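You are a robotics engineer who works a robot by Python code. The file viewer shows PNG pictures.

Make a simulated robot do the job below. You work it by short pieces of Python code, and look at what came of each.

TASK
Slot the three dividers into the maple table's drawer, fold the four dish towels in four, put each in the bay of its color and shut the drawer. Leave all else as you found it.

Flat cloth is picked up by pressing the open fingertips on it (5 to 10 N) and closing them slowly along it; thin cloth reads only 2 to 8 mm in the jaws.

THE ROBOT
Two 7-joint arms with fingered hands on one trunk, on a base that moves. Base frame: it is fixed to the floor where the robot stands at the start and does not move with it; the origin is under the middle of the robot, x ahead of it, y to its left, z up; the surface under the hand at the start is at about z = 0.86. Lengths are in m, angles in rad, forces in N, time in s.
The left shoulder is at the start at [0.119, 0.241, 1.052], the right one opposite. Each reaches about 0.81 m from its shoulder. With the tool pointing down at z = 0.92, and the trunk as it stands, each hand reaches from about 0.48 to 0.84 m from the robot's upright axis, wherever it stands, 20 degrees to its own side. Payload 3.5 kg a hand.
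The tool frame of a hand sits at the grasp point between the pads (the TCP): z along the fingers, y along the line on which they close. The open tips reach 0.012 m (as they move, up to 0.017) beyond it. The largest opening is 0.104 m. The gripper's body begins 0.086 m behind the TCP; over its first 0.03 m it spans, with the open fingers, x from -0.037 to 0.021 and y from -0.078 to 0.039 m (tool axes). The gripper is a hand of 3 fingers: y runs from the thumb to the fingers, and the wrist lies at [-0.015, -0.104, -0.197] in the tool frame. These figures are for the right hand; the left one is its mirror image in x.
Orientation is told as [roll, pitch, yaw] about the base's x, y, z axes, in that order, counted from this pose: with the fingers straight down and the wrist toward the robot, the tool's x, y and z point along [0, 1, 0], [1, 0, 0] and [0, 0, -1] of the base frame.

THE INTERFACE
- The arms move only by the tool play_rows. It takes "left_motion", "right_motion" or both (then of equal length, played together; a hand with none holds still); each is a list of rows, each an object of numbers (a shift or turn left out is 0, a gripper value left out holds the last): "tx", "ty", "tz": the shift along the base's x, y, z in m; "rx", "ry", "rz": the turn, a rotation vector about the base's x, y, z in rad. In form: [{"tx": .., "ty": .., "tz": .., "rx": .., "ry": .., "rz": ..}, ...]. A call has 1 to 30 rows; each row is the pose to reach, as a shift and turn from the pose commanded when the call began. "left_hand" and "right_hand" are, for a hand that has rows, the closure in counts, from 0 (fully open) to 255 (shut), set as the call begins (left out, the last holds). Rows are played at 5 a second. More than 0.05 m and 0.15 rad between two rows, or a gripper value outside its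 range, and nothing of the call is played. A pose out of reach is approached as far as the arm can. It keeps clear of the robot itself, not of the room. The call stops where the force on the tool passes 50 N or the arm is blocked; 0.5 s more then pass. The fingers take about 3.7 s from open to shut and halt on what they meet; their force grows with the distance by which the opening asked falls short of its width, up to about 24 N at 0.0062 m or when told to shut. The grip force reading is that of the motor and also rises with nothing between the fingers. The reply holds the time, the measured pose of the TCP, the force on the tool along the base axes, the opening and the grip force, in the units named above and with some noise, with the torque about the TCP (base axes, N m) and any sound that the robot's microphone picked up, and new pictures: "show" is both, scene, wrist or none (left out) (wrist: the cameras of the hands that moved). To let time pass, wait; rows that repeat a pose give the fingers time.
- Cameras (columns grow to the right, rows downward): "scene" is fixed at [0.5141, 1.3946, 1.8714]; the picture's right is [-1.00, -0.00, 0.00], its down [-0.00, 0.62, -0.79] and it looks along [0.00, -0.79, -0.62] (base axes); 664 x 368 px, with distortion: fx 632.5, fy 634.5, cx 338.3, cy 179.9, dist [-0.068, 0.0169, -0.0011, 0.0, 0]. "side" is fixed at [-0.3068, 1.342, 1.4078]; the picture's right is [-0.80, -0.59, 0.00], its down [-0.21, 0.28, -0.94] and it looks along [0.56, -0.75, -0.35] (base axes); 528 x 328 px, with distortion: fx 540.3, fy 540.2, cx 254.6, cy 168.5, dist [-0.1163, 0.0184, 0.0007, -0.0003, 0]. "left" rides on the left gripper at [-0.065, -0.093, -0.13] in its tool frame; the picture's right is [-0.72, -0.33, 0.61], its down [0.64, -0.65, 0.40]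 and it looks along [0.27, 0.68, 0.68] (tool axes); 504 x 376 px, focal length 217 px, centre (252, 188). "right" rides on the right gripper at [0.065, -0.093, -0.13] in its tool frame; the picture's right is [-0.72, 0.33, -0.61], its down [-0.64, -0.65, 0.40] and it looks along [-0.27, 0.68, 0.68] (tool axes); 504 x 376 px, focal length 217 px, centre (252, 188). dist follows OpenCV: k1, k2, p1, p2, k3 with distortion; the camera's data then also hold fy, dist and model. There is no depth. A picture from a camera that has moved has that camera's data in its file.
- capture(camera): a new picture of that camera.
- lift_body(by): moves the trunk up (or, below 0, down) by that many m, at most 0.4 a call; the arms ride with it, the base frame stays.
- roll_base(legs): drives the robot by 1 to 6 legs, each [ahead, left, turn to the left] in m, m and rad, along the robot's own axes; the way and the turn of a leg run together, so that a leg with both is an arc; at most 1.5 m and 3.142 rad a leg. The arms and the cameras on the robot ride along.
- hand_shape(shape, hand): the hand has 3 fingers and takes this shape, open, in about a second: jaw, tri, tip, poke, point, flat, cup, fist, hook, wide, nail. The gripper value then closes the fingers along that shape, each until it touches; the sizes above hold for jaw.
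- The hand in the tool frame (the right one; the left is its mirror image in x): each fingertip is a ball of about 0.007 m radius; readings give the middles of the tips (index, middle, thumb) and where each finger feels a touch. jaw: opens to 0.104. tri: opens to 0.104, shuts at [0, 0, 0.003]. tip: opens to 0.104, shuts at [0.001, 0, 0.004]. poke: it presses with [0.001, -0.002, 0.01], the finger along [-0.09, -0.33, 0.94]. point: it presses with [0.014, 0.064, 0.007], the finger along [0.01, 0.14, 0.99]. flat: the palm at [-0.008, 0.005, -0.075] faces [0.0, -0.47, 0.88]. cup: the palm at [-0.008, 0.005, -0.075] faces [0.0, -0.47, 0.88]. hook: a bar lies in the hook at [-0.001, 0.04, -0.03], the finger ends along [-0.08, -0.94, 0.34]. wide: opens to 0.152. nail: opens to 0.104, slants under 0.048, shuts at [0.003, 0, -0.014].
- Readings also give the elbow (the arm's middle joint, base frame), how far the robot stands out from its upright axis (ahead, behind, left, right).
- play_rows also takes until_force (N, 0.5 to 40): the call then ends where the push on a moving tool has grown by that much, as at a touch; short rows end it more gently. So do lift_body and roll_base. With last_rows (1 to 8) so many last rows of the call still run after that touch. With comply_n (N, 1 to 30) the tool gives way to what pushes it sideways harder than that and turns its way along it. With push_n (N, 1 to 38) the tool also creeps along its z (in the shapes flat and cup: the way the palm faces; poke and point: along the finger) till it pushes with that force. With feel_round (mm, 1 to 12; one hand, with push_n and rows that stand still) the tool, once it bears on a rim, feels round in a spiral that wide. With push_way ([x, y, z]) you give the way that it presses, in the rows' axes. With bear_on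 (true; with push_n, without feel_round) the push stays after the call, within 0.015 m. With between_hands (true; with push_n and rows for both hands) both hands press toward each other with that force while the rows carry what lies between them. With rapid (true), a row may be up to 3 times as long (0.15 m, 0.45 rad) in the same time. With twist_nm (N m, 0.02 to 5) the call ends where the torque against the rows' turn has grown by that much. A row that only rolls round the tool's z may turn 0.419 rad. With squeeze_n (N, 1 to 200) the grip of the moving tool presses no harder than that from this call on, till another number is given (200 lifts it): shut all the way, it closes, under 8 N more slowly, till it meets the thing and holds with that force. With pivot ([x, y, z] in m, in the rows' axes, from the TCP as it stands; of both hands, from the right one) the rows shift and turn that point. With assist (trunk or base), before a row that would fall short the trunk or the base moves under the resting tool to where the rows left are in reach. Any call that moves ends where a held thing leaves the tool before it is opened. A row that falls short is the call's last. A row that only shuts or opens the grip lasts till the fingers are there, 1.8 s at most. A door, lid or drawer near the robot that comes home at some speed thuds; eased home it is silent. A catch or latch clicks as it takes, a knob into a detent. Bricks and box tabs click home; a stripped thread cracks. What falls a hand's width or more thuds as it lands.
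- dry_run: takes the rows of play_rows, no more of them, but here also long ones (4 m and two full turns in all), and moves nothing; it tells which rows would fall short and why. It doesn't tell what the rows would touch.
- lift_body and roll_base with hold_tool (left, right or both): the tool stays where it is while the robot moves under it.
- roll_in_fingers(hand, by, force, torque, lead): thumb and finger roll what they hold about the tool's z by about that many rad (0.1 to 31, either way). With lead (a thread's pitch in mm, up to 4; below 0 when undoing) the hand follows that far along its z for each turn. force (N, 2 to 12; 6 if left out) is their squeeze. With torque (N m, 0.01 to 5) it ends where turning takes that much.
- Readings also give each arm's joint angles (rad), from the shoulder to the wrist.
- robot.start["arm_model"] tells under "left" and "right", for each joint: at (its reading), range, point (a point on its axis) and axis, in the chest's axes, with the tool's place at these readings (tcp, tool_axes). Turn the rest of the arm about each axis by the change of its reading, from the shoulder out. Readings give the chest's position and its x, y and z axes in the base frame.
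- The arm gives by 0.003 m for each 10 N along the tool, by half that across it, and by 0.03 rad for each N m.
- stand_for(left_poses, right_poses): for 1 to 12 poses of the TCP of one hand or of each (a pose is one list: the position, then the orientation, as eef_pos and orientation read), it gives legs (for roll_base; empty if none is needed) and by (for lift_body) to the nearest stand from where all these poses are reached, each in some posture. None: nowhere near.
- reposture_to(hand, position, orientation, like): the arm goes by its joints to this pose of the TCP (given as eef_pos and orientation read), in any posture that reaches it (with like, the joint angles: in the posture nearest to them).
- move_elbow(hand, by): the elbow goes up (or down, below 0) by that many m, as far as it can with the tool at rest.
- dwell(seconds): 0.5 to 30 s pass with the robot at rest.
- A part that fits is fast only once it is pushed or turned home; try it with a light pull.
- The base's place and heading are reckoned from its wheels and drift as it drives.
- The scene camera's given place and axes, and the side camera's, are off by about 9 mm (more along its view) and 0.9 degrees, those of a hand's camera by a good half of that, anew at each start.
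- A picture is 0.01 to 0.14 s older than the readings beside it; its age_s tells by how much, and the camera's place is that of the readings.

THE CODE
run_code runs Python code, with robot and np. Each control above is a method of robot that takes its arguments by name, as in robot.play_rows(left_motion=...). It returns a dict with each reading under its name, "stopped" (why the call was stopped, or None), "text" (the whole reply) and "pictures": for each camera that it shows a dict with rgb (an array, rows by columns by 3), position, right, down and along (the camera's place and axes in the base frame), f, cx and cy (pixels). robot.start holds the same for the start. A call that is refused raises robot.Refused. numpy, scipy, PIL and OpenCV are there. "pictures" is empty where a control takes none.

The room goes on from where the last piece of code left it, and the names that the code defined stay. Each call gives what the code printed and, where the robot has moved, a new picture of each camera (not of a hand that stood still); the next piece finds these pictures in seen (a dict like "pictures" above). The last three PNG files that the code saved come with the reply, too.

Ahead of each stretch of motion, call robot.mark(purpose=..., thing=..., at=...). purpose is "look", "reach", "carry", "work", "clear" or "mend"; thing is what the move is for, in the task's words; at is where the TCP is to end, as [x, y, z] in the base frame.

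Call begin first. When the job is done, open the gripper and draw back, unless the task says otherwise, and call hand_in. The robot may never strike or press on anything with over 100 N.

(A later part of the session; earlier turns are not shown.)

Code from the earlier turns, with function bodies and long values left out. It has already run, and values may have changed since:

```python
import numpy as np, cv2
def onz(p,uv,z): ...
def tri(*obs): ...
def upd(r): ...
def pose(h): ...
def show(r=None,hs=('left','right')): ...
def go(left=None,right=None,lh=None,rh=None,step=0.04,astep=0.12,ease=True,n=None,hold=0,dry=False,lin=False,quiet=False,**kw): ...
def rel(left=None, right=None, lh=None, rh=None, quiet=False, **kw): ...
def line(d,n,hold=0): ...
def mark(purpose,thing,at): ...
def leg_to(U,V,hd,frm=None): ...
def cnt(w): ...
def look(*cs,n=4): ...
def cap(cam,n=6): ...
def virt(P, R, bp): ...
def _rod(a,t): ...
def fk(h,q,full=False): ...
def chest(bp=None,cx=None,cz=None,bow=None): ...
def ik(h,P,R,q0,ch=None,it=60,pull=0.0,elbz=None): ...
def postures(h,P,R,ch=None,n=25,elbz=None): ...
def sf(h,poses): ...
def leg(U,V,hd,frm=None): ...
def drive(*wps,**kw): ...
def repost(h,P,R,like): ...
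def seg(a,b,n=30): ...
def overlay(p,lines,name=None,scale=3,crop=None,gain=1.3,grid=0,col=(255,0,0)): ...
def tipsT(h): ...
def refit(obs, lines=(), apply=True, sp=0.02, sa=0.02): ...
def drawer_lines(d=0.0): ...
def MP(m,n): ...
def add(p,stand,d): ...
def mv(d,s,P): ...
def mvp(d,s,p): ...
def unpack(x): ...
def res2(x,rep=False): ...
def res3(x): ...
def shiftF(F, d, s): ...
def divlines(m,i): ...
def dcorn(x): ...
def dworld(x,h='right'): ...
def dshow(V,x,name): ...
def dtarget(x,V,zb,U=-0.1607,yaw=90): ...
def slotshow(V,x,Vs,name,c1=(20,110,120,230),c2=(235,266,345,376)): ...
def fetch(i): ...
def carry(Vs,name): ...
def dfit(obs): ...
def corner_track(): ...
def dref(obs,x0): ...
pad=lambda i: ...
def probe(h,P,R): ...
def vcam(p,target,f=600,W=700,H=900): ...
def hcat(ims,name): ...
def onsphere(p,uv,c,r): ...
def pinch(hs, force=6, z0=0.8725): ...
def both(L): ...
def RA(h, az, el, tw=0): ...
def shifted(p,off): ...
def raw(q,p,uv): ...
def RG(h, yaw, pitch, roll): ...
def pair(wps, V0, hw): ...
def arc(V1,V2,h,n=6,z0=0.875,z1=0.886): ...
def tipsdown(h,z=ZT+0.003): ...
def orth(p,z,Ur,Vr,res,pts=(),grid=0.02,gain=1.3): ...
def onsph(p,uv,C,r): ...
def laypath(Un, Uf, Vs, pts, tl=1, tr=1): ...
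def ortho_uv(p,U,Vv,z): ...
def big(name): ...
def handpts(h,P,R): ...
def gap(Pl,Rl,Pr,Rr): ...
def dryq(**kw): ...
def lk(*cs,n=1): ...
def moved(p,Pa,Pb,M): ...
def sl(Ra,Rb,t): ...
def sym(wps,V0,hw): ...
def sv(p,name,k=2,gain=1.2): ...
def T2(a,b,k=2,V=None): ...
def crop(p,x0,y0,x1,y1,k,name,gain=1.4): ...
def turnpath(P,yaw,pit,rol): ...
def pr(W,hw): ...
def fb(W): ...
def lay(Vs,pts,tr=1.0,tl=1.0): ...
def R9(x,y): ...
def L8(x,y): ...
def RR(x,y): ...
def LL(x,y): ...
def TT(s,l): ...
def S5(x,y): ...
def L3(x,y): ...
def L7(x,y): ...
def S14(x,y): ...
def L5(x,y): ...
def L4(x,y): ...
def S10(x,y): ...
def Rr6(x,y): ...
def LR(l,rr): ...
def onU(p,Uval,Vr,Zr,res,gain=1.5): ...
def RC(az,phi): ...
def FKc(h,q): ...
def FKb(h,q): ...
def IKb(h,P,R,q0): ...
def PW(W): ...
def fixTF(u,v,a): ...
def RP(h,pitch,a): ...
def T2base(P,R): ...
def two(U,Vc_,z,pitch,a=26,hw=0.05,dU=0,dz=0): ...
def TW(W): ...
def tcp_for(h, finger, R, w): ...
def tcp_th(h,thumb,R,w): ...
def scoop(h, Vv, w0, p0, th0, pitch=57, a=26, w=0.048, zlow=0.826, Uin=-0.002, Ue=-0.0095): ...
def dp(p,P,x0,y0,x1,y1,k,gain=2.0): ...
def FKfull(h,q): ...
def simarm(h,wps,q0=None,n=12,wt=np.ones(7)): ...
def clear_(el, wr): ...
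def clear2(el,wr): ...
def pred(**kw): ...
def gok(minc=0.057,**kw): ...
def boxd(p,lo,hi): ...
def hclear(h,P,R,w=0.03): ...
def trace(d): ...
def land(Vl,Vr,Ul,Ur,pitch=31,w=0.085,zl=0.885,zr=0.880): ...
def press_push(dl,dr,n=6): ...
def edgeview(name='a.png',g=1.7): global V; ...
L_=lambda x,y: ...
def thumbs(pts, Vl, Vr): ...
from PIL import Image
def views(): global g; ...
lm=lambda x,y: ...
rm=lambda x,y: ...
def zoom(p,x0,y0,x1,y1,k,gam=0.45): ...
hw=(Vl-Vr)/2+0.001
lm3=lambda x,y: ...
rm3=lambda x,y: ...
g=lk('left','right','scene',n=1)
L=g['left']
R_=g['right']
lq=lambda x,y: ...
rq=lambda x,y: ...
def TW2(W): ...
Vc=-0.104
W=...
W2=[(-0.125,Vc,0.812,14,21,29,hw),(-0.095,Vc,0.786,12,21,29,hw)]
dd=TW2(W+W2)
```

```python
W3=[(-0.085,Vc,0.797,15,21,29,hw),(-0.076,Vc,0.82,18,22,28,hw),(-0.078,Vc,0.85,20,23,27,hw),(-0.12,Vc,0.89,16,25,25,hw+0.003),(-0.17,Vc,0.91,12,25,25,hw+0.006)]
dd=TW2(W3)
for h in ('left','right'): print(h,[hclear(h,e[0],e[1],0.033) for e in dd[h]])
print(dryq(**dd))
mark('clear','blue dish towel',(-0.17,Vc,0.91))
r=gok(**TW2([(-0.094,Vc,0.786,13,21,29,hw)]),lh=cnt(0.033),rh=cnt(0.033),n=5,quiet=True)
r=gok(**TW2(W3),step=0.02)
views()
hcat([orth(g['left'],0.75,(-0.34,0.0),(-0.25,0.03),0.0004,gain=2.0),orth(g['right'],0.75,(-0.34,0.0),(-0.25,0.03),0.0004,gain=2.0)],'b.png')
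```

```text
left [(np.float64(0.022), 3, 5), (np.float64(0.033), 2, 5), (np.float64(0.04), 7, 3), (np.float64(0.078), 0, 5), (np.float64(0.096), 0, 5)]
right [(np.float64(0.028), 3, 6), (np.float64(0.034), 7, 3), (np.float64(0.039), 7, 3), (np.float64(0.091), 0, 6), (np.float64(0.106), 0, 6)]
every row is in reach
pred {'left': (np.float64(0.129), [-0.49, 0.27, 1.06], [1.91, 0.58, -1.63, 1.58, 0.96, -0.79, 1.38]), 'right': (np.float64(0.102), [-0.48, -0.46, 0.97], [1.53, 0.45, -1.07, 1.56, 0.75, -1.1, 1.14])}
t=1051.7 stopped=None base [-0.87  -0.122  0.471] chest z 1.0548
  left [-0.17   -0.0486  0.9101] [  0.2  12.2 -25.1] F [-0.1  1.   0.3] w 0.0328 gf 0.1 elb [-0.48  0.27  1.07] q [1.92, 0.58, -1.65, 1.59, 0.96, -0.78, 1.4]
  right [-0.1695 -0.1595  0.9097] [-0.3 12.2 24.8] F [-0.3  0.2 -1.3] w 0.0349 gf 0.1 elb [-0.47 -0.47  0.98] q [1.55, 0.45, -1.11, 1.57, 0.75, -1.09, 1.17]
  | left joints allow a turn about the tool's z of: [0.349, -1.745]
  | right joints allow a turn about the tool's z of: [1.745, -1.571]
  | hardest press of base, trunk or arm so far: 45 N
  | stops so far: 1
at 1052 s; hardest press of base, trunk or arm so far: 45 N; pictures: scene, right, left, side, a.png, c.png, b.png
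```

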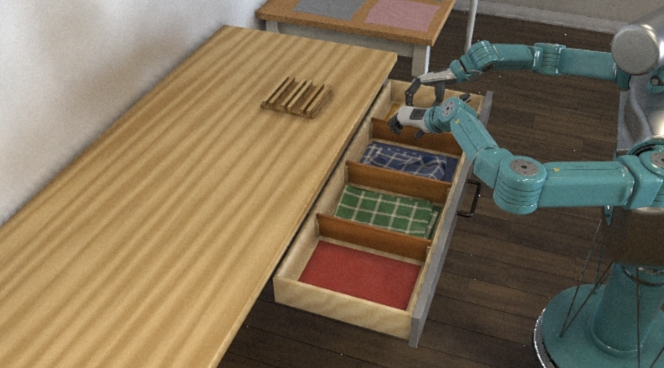

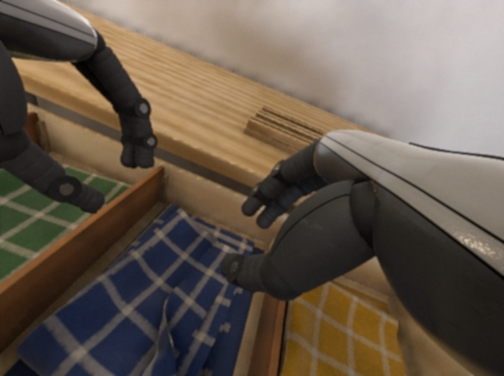

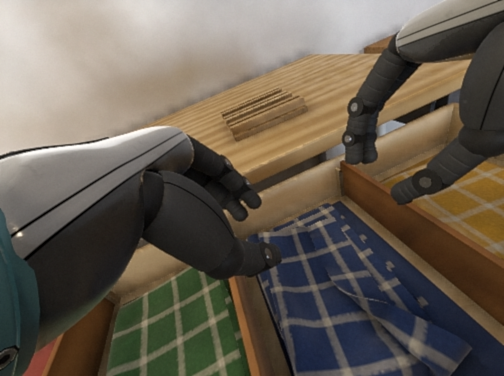

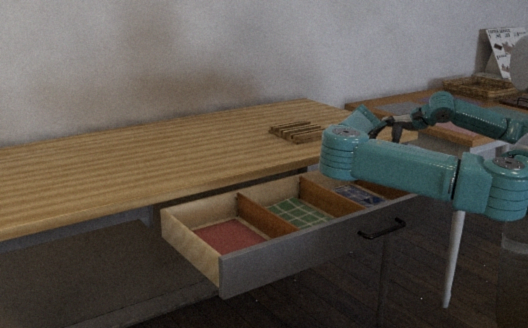

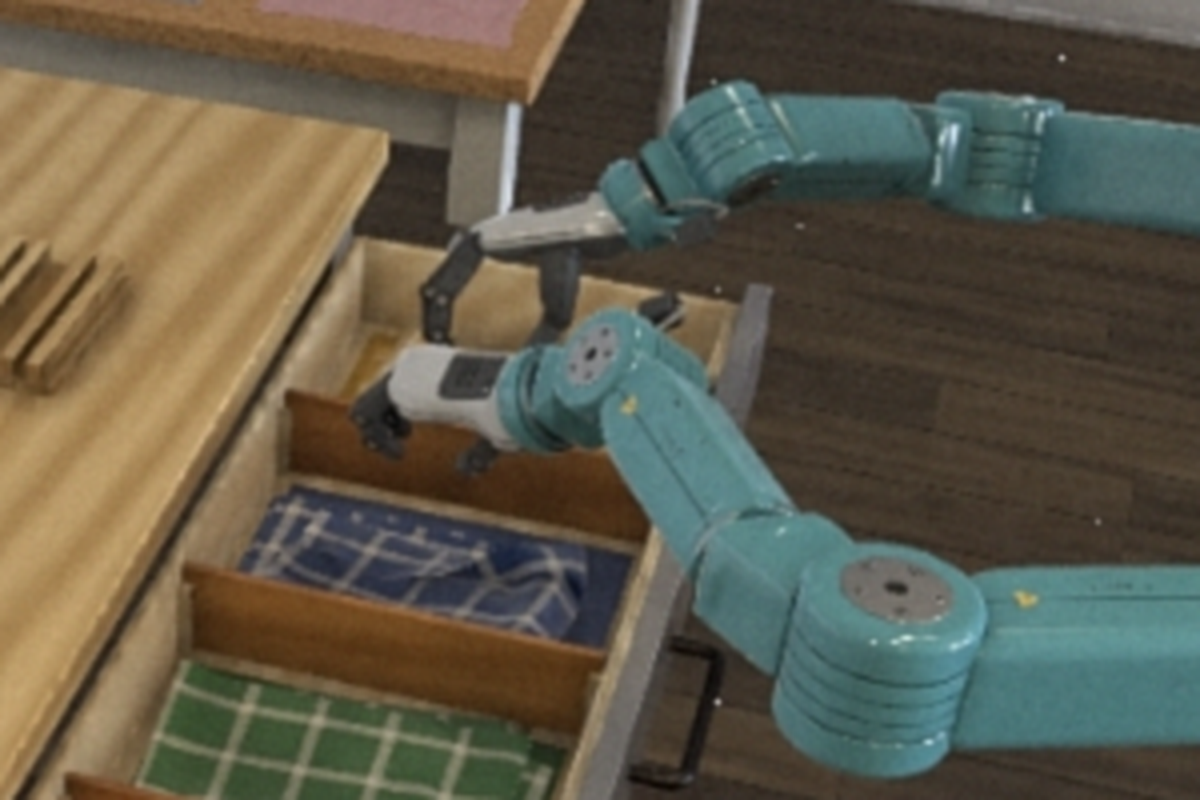

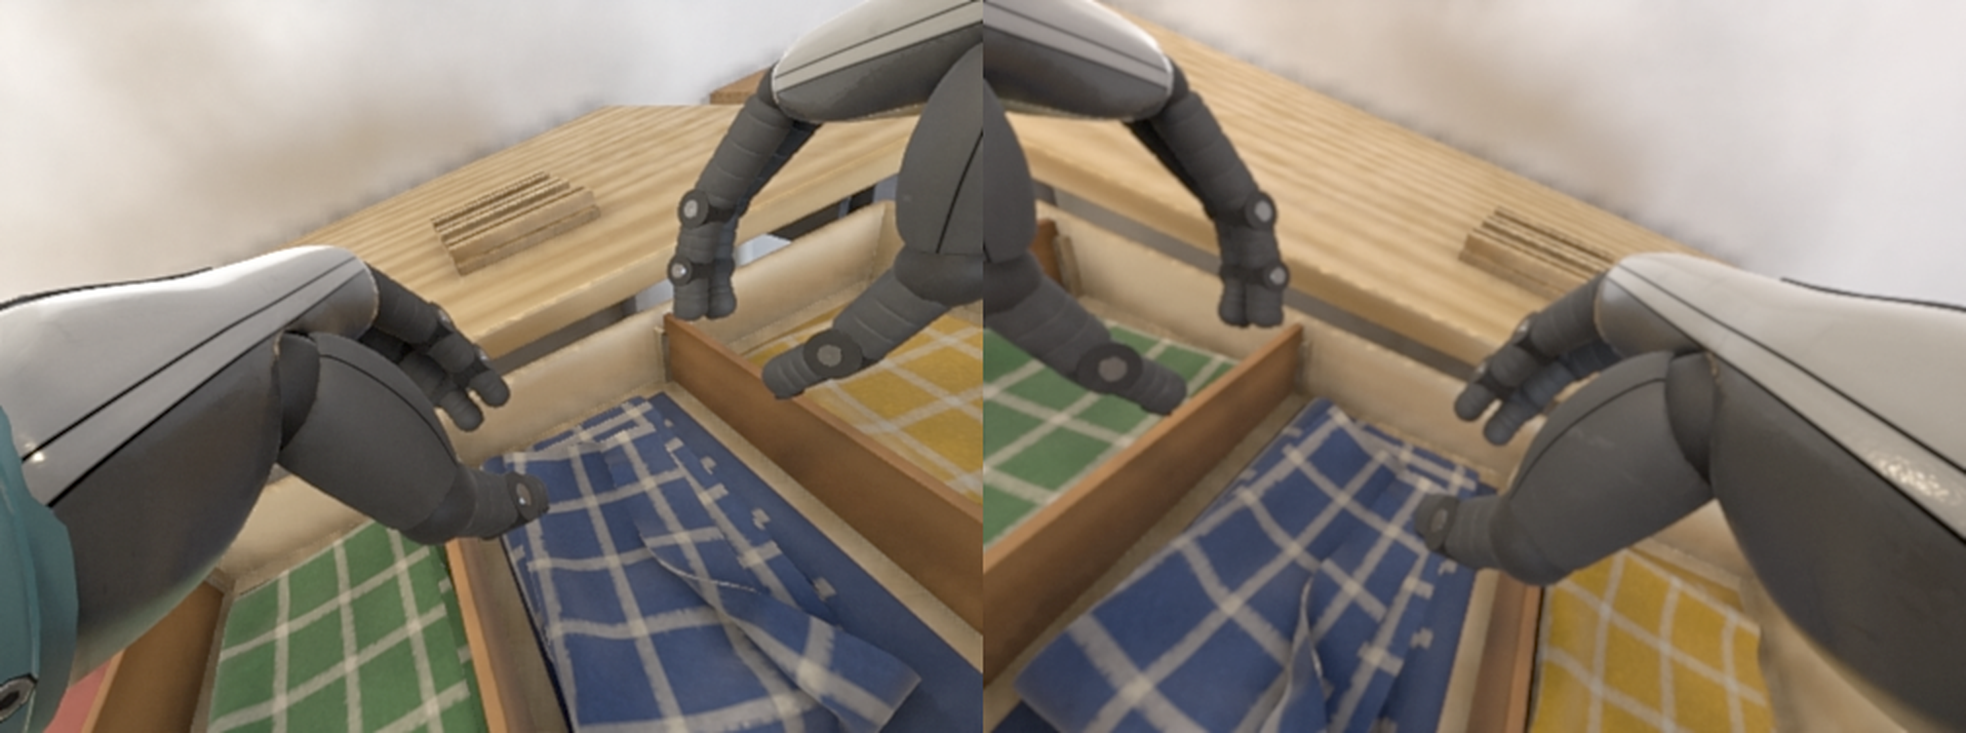

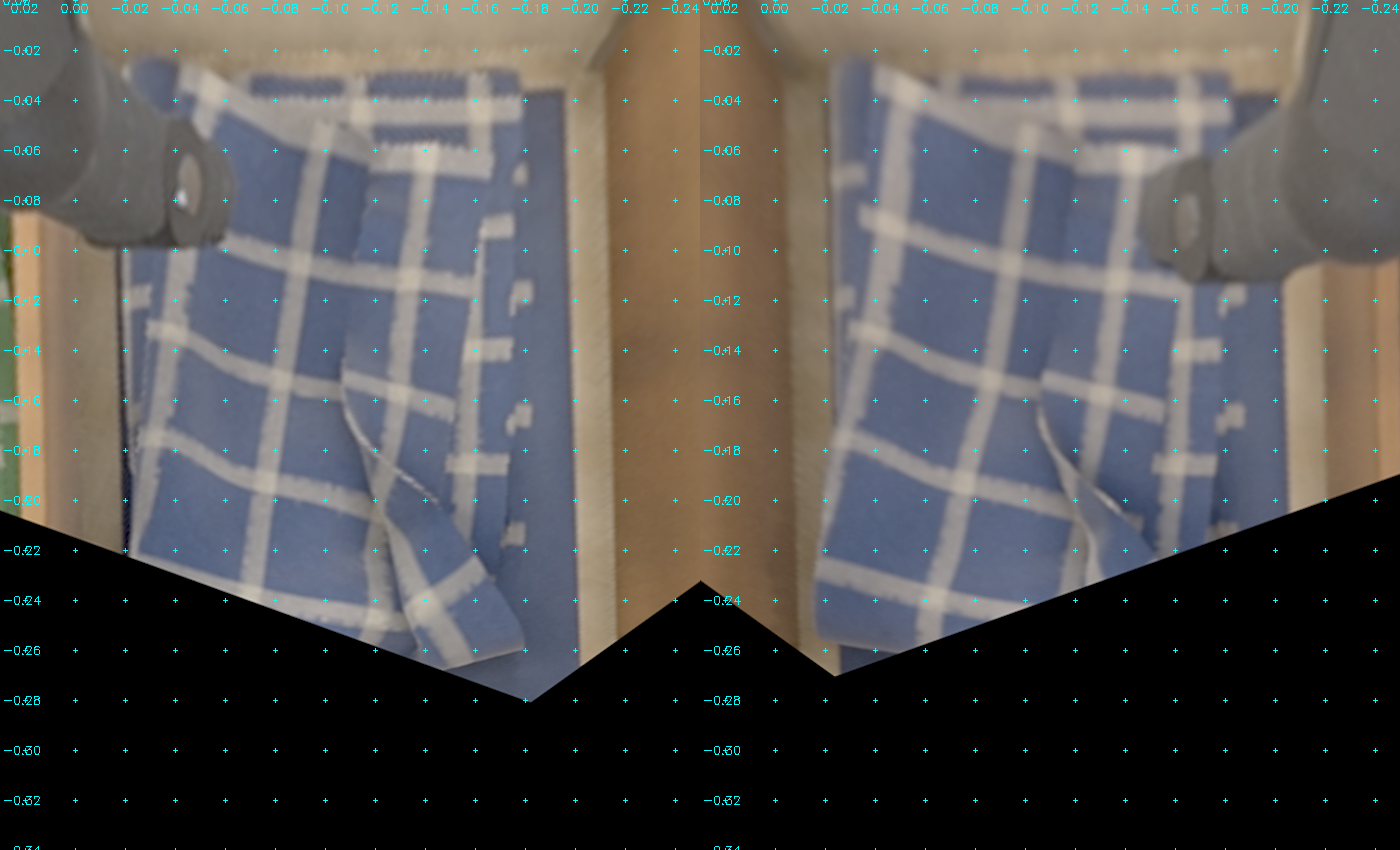

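```python
g=lk('left','right','scene',n=6)
L=g['left'];R_=g['right']
hcat([zoom(L,250,190,490,376,4,0.5),zoom(R_,10,190,250,376,4,0.5)],'a.png')
Image.fromarray(zoom(g['scene'],350,125,470,195,14,0.55)).save('b.png')
```

```text
at 1052 s; hardest press of base, trunk or arm so far: 45 N; pictures: a.png, b.png
```

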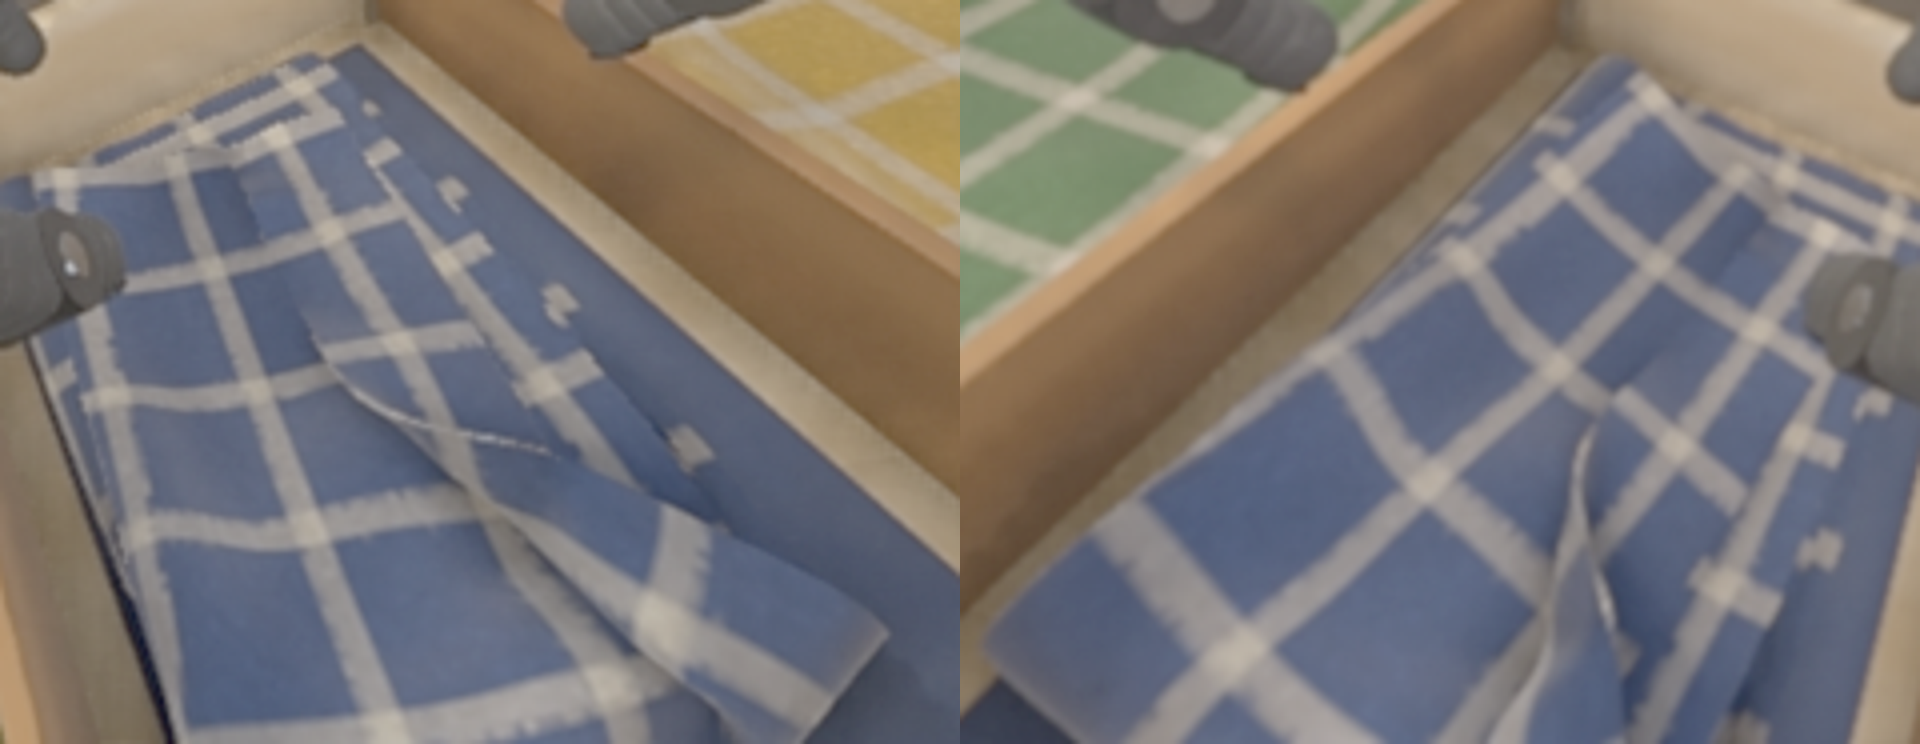

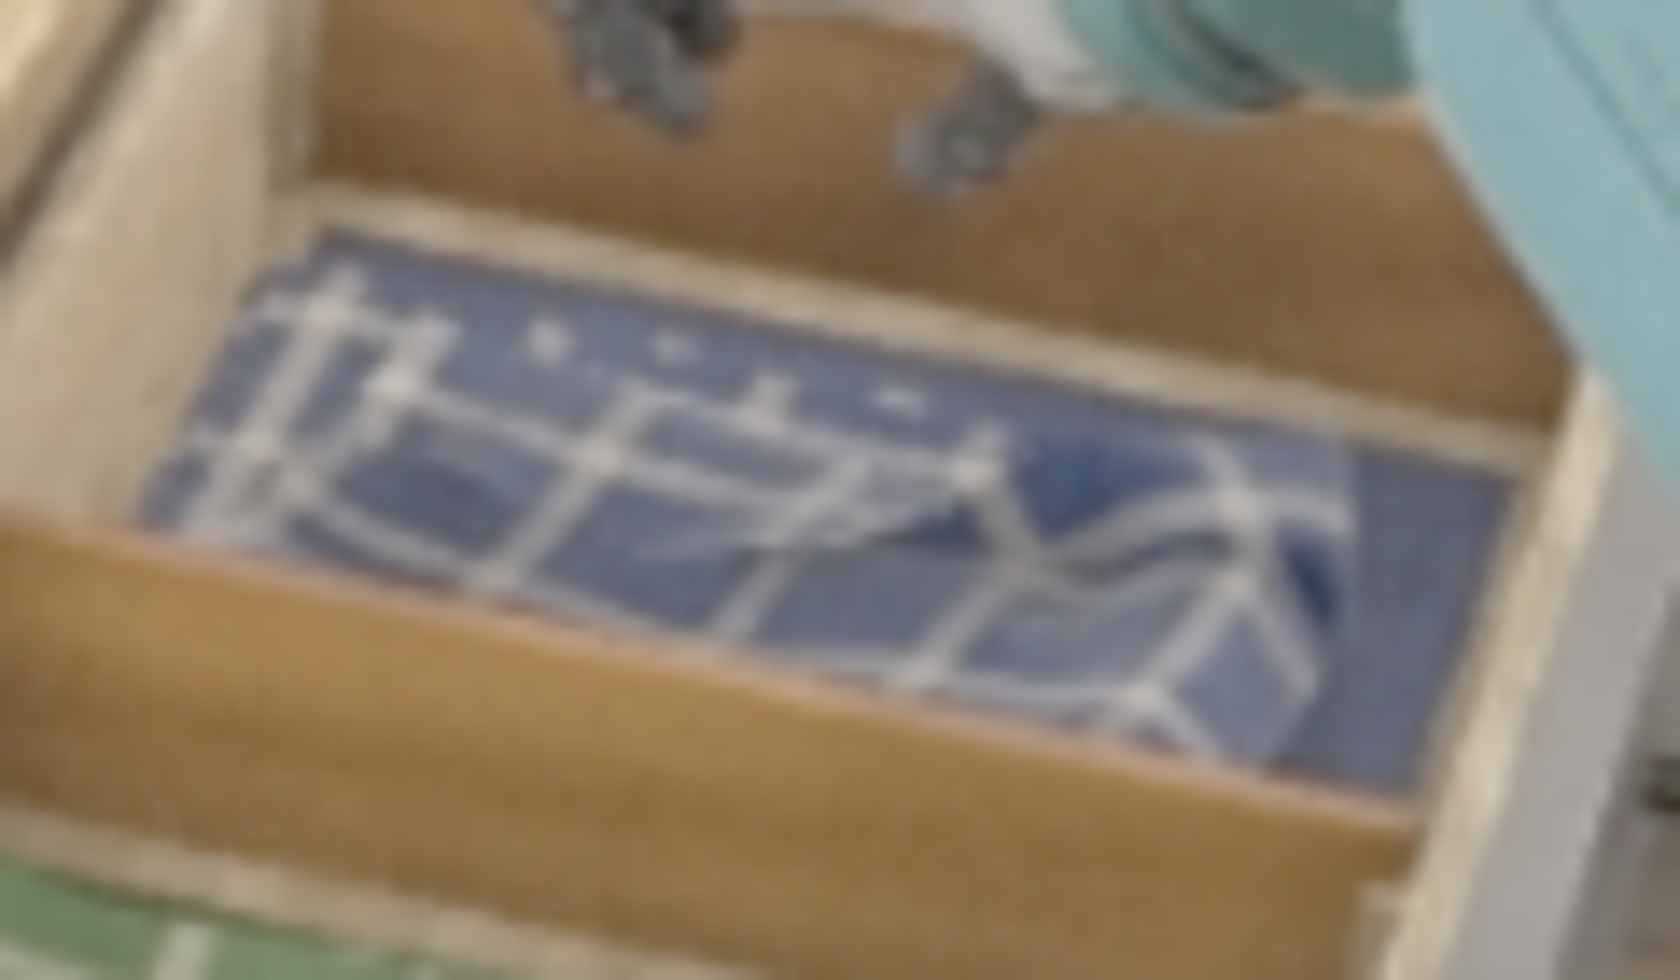

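```python
lq=lambda x,y:(250+x/4,190+y/4)
rq=lambda x,y:(10+(x-960)/4,190+y/4)
sq=lambda x,y:(350+x/14,125+y/14)
S=g['scene']
for nme,a,b in [('flap c0',(282,140),(1822,236)),('flap c1',(332,232),(1756,330)),('flap c2',(398,343),(1673,443)),('s1a',(212,270),(1657,265)),('s1b',(260,390),(1562,368)),('s1c',(310,525),(1428,483)),('s1d',(380,725),(1238,652)),('edge c2',(325,355),(1613,397)),('edge c3',(530,445),(1607,605)),('l3 cross',(305,88),(1893,222)),('l3 b',(455,260),(1798,440)),('l3 c',(545,385),(1718,585))]:
    print(nme,tri((L,lq(*a)),(R_,rq(*b))))
for nme,a,b in [('flap c1',(332,232),(600,455)),('s1d',(380,725),(1135,700)),('edge c3',(530,445),(975,465)),('open cross',(660,622),(1240,510)),('ridge corner',(888,633),(1345,435)),('s2d',(612,682),(1240,582))]:
    print(nme,tri((L,lq(*a)),(S,sq(*b))))
```

```text
flap c0 (array([-0.062 , -0.1429,  0.7447]), [0.3, 0.3])
flap c1 (array([-0.1087, -0.1363,  0.7429]), [0.0, 0.0])
flap c2 (array([-0.1569, -0.1297,  0.7479]), [0.0, 0.0])
s1a (array([-0.0969, -0.0919,  0.7352]), [0.0, 0.0])
s1b (array([-0.1457, -0.0851,  0.7365]), [0.3, 0.3])
s1c (array([-0.1942, -0.0768,  0.7528]), [0.6, 0.6])
s1d (array([-0.24  , -0.0683,  0.7627]), [1.4, 1.5])
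edge c2 (array([-0.1533, -0.107 ,  0.7519]), [0.6, 0.6])
edge c3 (array([-0.2055, -0.1359,  0.7683]), [1.3, 1.3])
l3 cross (array([-0.0381, -0.1671,  0.7411]), [0.5, 0.5])
l3 b (array([-0.1374, -0.1648,  0.7426]), [0.1, 0.1])
l3 c (array([-0.1838, -0.1594,  0.743 ]), [0.1, 0.1])
flap c1 (array([-0.1119, -0.1348,  0.748 ]), [0.0, 0.0])
s1d (array([-0.2404, -0.0679,  0.7677]), [0.6, 0.2])
edge c3 (array([-0.1956, -0.14  ,  0.7593]), [6.2, 1.9])
open cross (array([-0.2464, -0.1332,  0.7697]), [1.4, 0.3])
ridge corner (array([-0.2614, -0.1726,  0.7642]), [0.1, 0.0])
s2d (array([-0.2505, -0.1181,  0.7632]), [1.5, 0.3])
at 1052 s; hardest press of base, trunk or arm so far: 45 N; pictures: none, as the robot has not moved
```

```python
mark('mend','blue dish towel',(-0.20,-0.095,0.765))
r=robot.hand_shape(shape='poke',hand='left'); upd(r)
show(); 
P,Rm=pose('left')
T=np.array(tipsT('left')); print(np.round(T,4)); print(np.round((T-P)@Rm,4))
```

```text
t=1053.3 stopped=None base [-0.87  -0.122  0.471] chest z 1.0549
  left [-0.1699 -0.0487  0.9102] [  0.2  12.2 -25.1] F [-0.   1.2  0.7] w 0.0 gf 0.0 elb [-0.48  0.27  1.07] q [1.92, 0.58, -1.65, 1.58, 0.96, -0.78, 1.4]
  right [-0.1695 -0.1597  0.9094] [-0.3 12.1 24.8] F [-0.3 -0.1 -1.2] w 0.0349 gf 0.1 elb [-0.47 -0.47  0.98] q [1.55, 0.45, -1.11, 1.56, 0.75, -1.09, 1.17]
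  | hardest press of base, trunk or arm so far: 45 N
  | stops so far: 1
[[-0.1651 -0.0519  0.908 ]
 [-0.182  -0.0216  0.9454]
 [-0.1758 -0.0423  0.9496]]
[[-0.0016  0.0042  0.0042]
 [ 0.0089 -0.0043 -0.045 ]
 [-0.011   0.0026 -0.0387]]
at 1053 s; hardest press of base, trunk or arm so far: 45 N; pictures: scene, left, side
```

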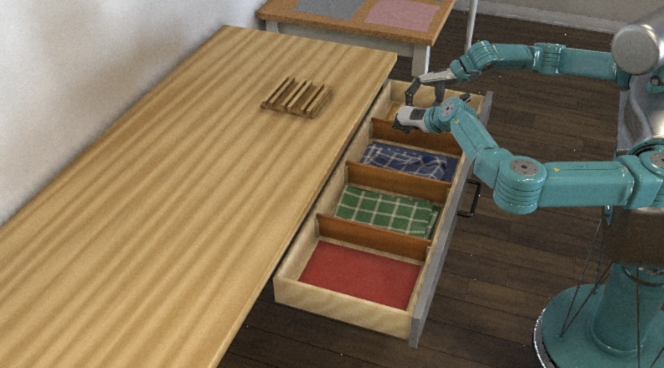

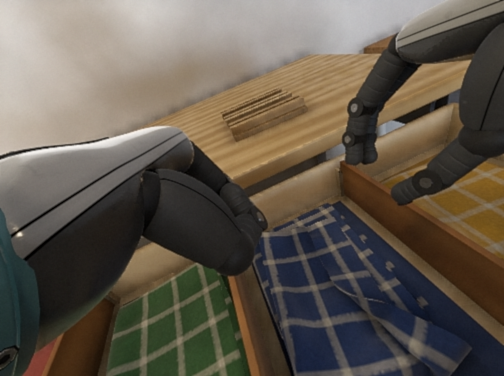

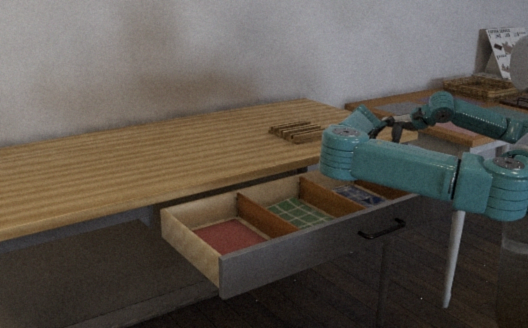

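```python
tipo=np.array([-0.0016,0.0042,0.0042])
def PK(pts):
    out=[]
    for u,v,z,p,a in pts:
        Rm=RP('left',p,a); out.append((np.array([u,v,z])-Rm@tipo,Rm))
    return out
A=PK([(-0.19,-0.075,0.83,8,25),(-0.192,-0.098,0.765,6,25),(-0.177,-0.116,0.759,7,25),(-0.15,-0.138,0.757,9,25)])
B=PK([(-0.11,-0.16,0.756,13,25),(-0.07,-0.185,0.756,18,25)])
Rr=[(np.array([-0.18,-0.22,0.925]),RP('right',12,27)),(np.array([-0.19,-0.29,0.93]),RP('right',12,30))]
print(dryq(left=A+B,right=Rr)); print(pred(left=A+B,right=Rr))
print([hclear('left',e[0],e[1],0.01) for e in A+B])
r=gok(left=A[:2],right=Rr,step=0.03,quiet=True); print(r['stopped'])
r=gok(left=A[2:],step=0.012)
g=lk('left','right','scene',n=3)
hcat([zoom(g['left'],200,140,504,376,3,0.55),zoom(g['right'],0,140,304,376,3,0.55)],'a.png')
Image.fromarray(zoom(g['scene'],350,110,470,195,10,0.55)).save('b.png')
```

```text
left hand would fall short: row 9 (row 9: the arm is stretched; short by 0.004 m and 0.0 rad; the last pose is in reach with the trunk moved by -0.1 m; with assist the robot looks for a place from which the rows are in reach)
{'left': (np.float64(0.077), [-0.49, -0.01, 0.97], [1.56, -0.26, -1.73, 0.22, 1.26, -0.26, 0.85]), 'right': (np.float64(0.196), [-0.54, -0.57, 0.98], [1.48, 0.83, -0.97, 1.71, 1.08, -0.95, 0.94])}
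[(np.float64(0.051), 7, 5), (np.float64(0.031), 5, 0), (np.float64(0.034), 5, 0), (np.float64(0.05), 5, 0), (np.float64(0.057), 0, 6), (np.float64(0.032), 0, 6)]
None
pred {'left': (np.float64(0.092), [-0.46, 0.17, 0.98], [1.65, 0.24, -1.71, 1.2, 0.71, -0.63, 1.54])}
t=1056.9 stopped=None base [-0.87  -0.122  0.471] chest z 1.0558
  left [-0.1547 -0.135   0.7596] [ -0.    8.7 -25.1] F [-1.3  2.   0.6] w 0.0 gf 0.0 elb [-0.46  0.17  0.98] q [1.64, 0.24, -1.69, 1.19, 0.72, -0.63, 1.52]
  | left joints allow a turn about the tool's z of: [1.222, -1.222]
  | hardest press of base, trunk or arm so far: 45 N
  | stops so far: 1
at 1057 s; hardest press of base, trunk or arm so far: 45 N; pictures: scene, right, left, side, a.png, b.png
```

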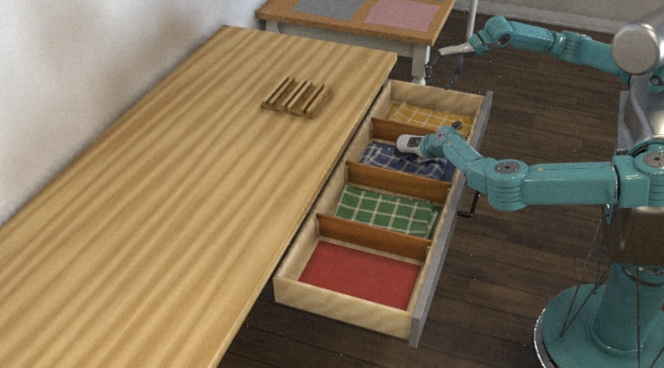

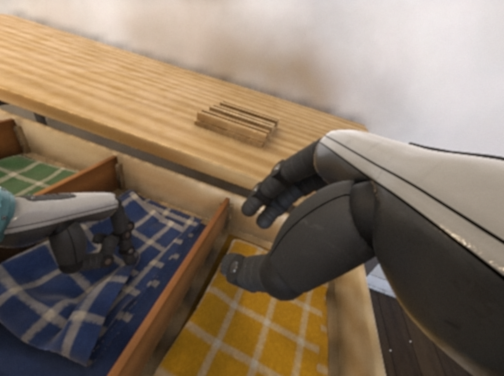

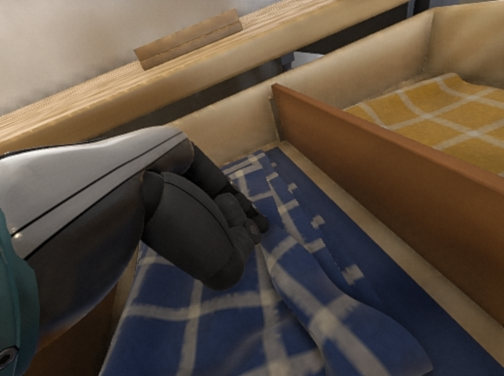

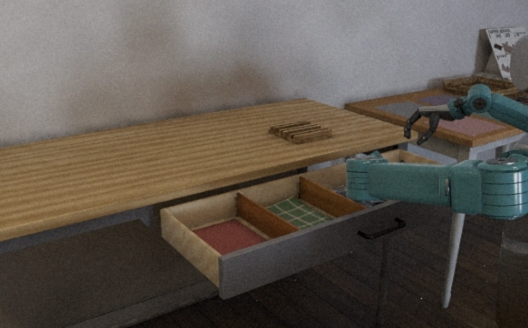

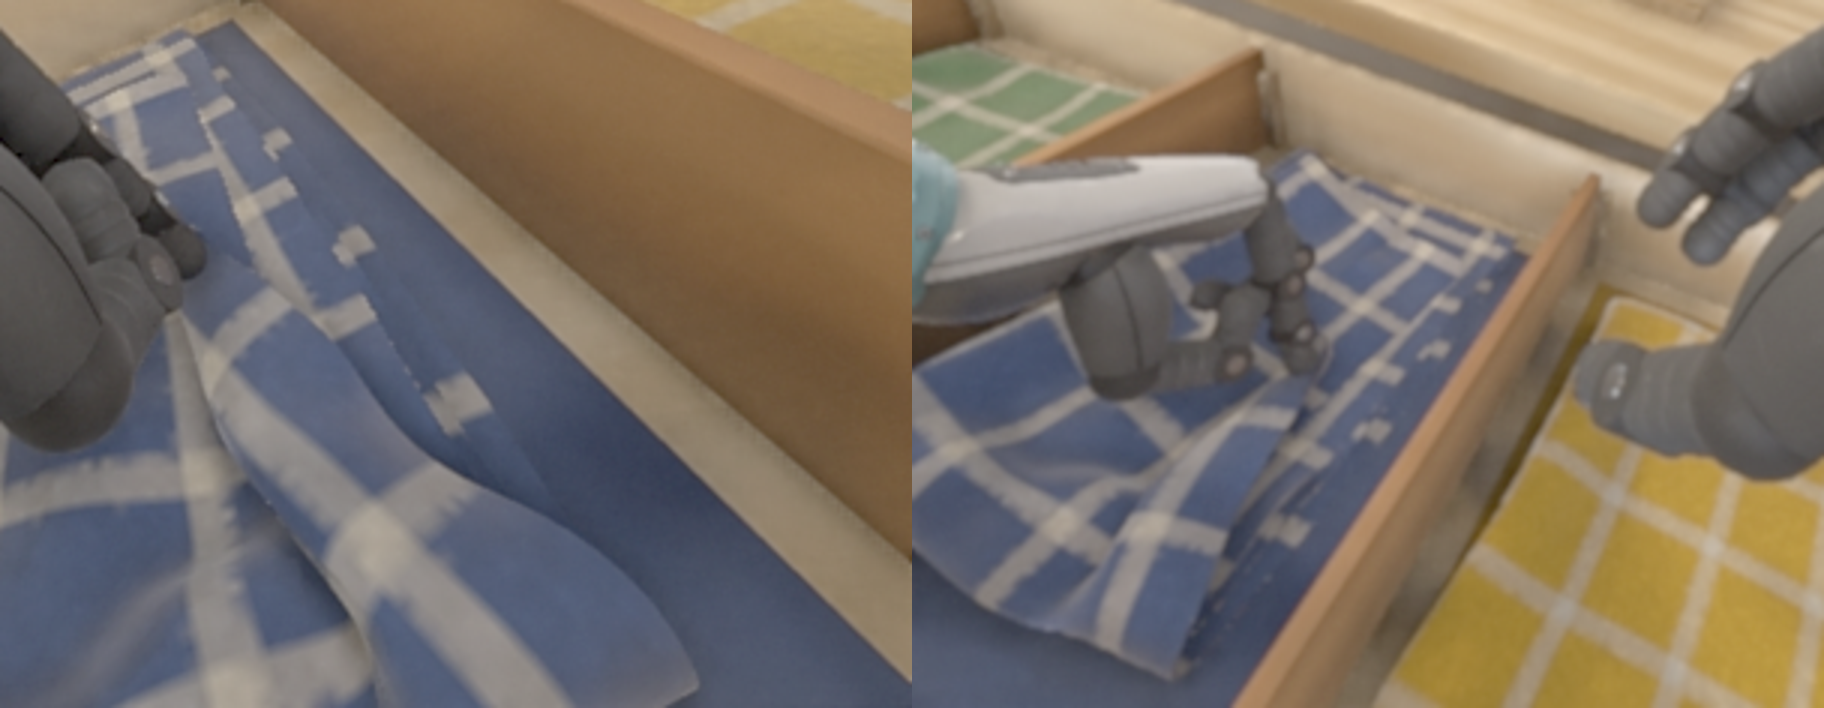

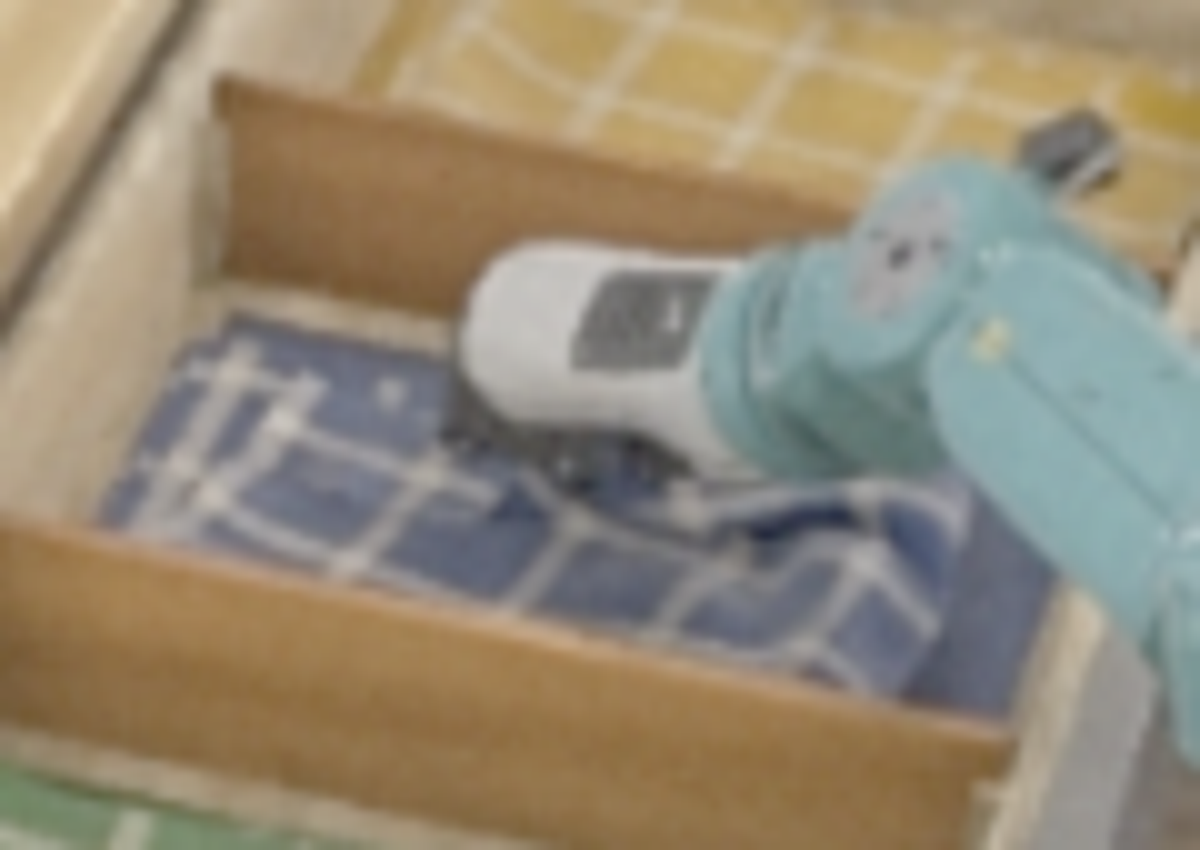

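```python
B=PK([(-0.118,-0.150,0.756,14,28),(-0.088,-0.168,0.756,19,32),(-0.075,-0.19,0.758,21,34)])
print(dryq(left=B)); print(pred(left=B))
print([hclear('left',e[0],e[1],0.01) for e in B])
r=gok(left=B,step=0.012)
g=lk('left','right','scene',n=3)
hcat([zoom(g['left'],200,140,504,376,3,0.55),zoom(g['right'],0,140,304,376,3,0.55)],'a.png')
Image.fromarray(zoom(g['scene'],350,110,470,195,10,0.55)).save('b.png')
```

```text
every row is in reach
{'left': (np.float64(0.059), [-0.47, 0.05, 0.96], [1.6, -0.17, -2.03, 0.37, 1.12, -0.04, 1.37])}
[(np.float64(0.049), 5, 5), (np.float64(0.049), 0, 6), (np.float64(0.027), 0, 6)]
pred {'left': (np.float64(0.059), [-0.47, 0.05, 0.96], [1.6, -0.17, -2.03, 0.37, 1.12, -0.04, 1.37])}
t=1059.2 stopped=None base [-0.87  -0.122  0.471] chest z 1.0558
  left [-0.0805 -0.1862  0.7584] [ -0.   21.2 -33.9] F [-0.7  1.2  0.3] w 0.0 gf 0.1 elb [-0.47  0.05  0.96] q [1.57, -0.15, -1.87, 0.39, 1.01, -0.07, 1.31]
  | left joints allow a turn about the tool's z of: [0.0, -0.524]
  | hardest press of base, trunk or arm so far: 45 N
  | stops so far: 1
at 1059 s; hardest press of base, trunk or arm so far: 45 N; pictures: scene, left, side, a.png, b.png
```

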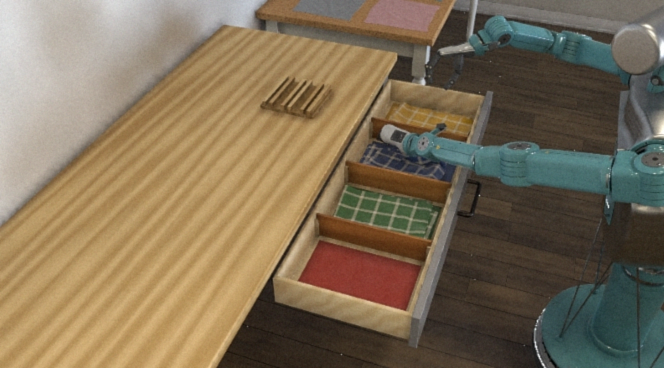

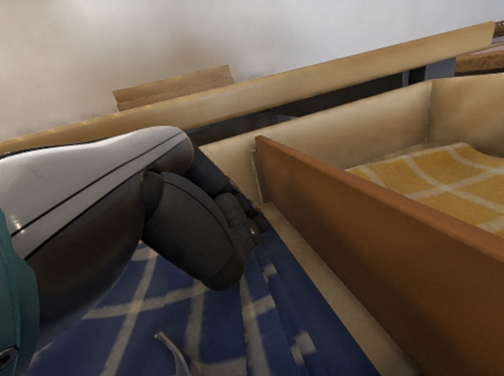

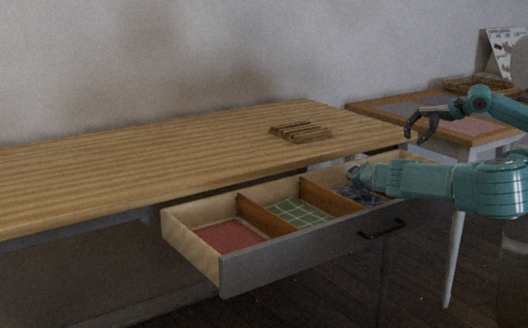

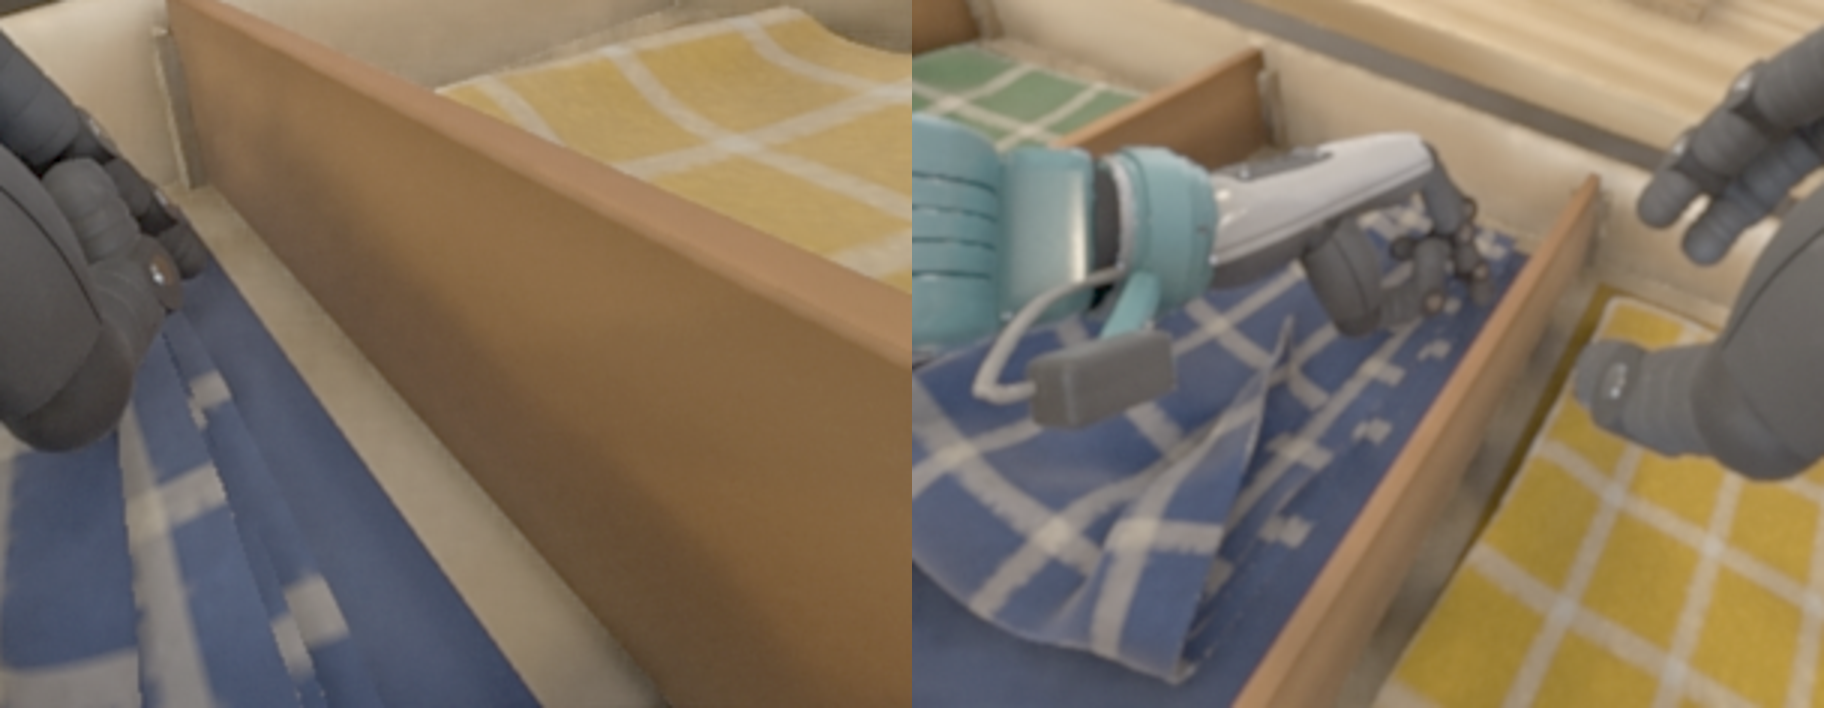

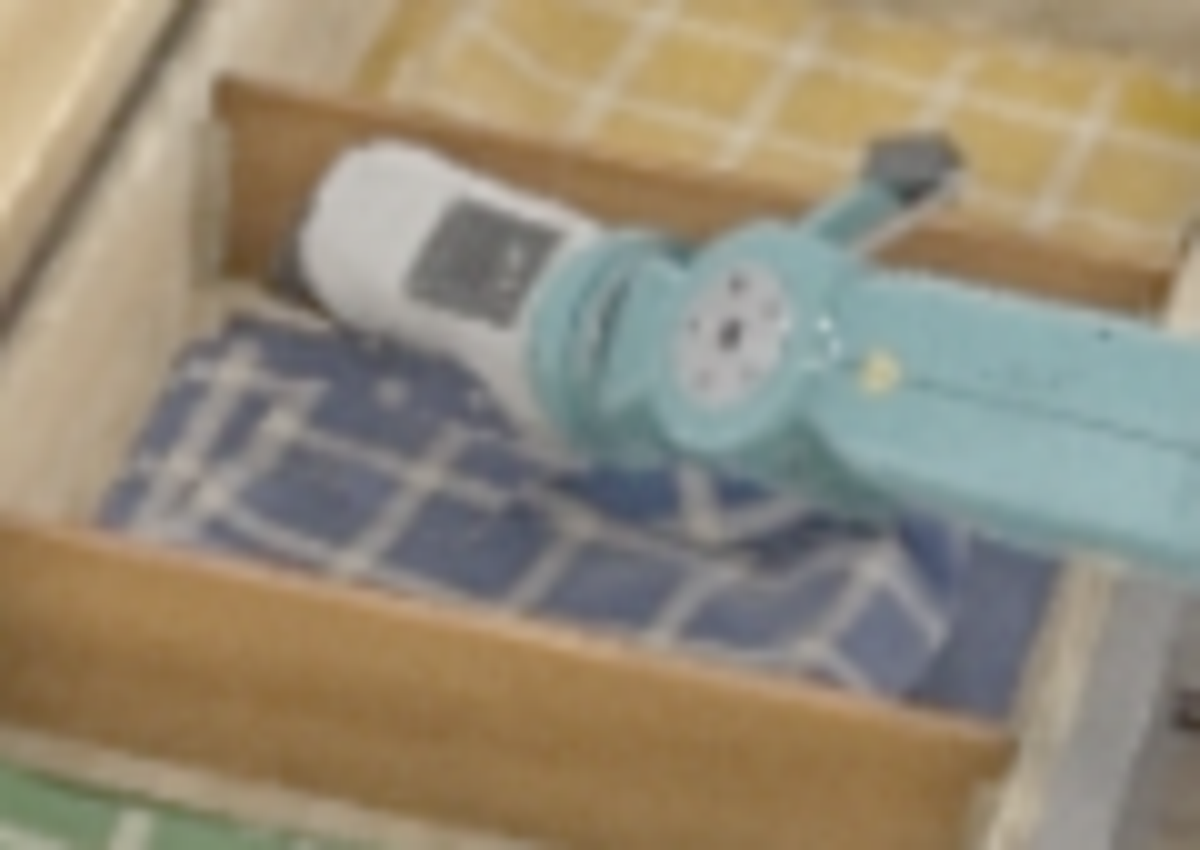

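```python
mark('mend','blue dish towel',(-0.085,-0.15,0.752))
C=PK([(-0.082,-0.17,0.772,19,28),(-0.085,-0.13,0.77,16,22),(-0.085,-0.124,0.7505,16,22)])
print(dryq(left=C)); 
r=gok(left=C,step=0.02)
print(np.round(tipsT('left')[0],4))
r=robot.dwell(seconds=0.5) if False else None
g=lk('left','right',n=3)
hcat([zoom(g['left'],200,140,400,340,4,0.55),zoom(g['right'],60,150,260,350,4,0.55)],'a.png')
```

```text
every row is in reach
pred {'left': (np.float64(0.062), [-0.46, 0.12, 0.97], [1.6, 0.09, -1.69, 0.79, 0.74, -0.44, 1.35])}
t=1060.8 stopped=None base [-0.87  -0.122  0.471] chest z 1.0551
  left [-0.0897 -0.1207  0.7529] [ -0.1  15.9 -22. ] F [-1.1  0.7  0.6] w 0.0 gf 0.0 elb [-0.46  0.12  0.96] q [1.57, 0.09, -1.6, 0.79, 0.72, -0.47, 1.27]
  | left joints allow a turn about the tool's z of: [0.175, -0.698]
  | hardest press of base, trunk or arm so far: 45 N
  | stops so far: 1
[-0.0884 -0.1242  0.7516]
at 1061 s; hardest press of base, trunk or arm so far: 45 N; pictures: scene, left, side, a.png
```

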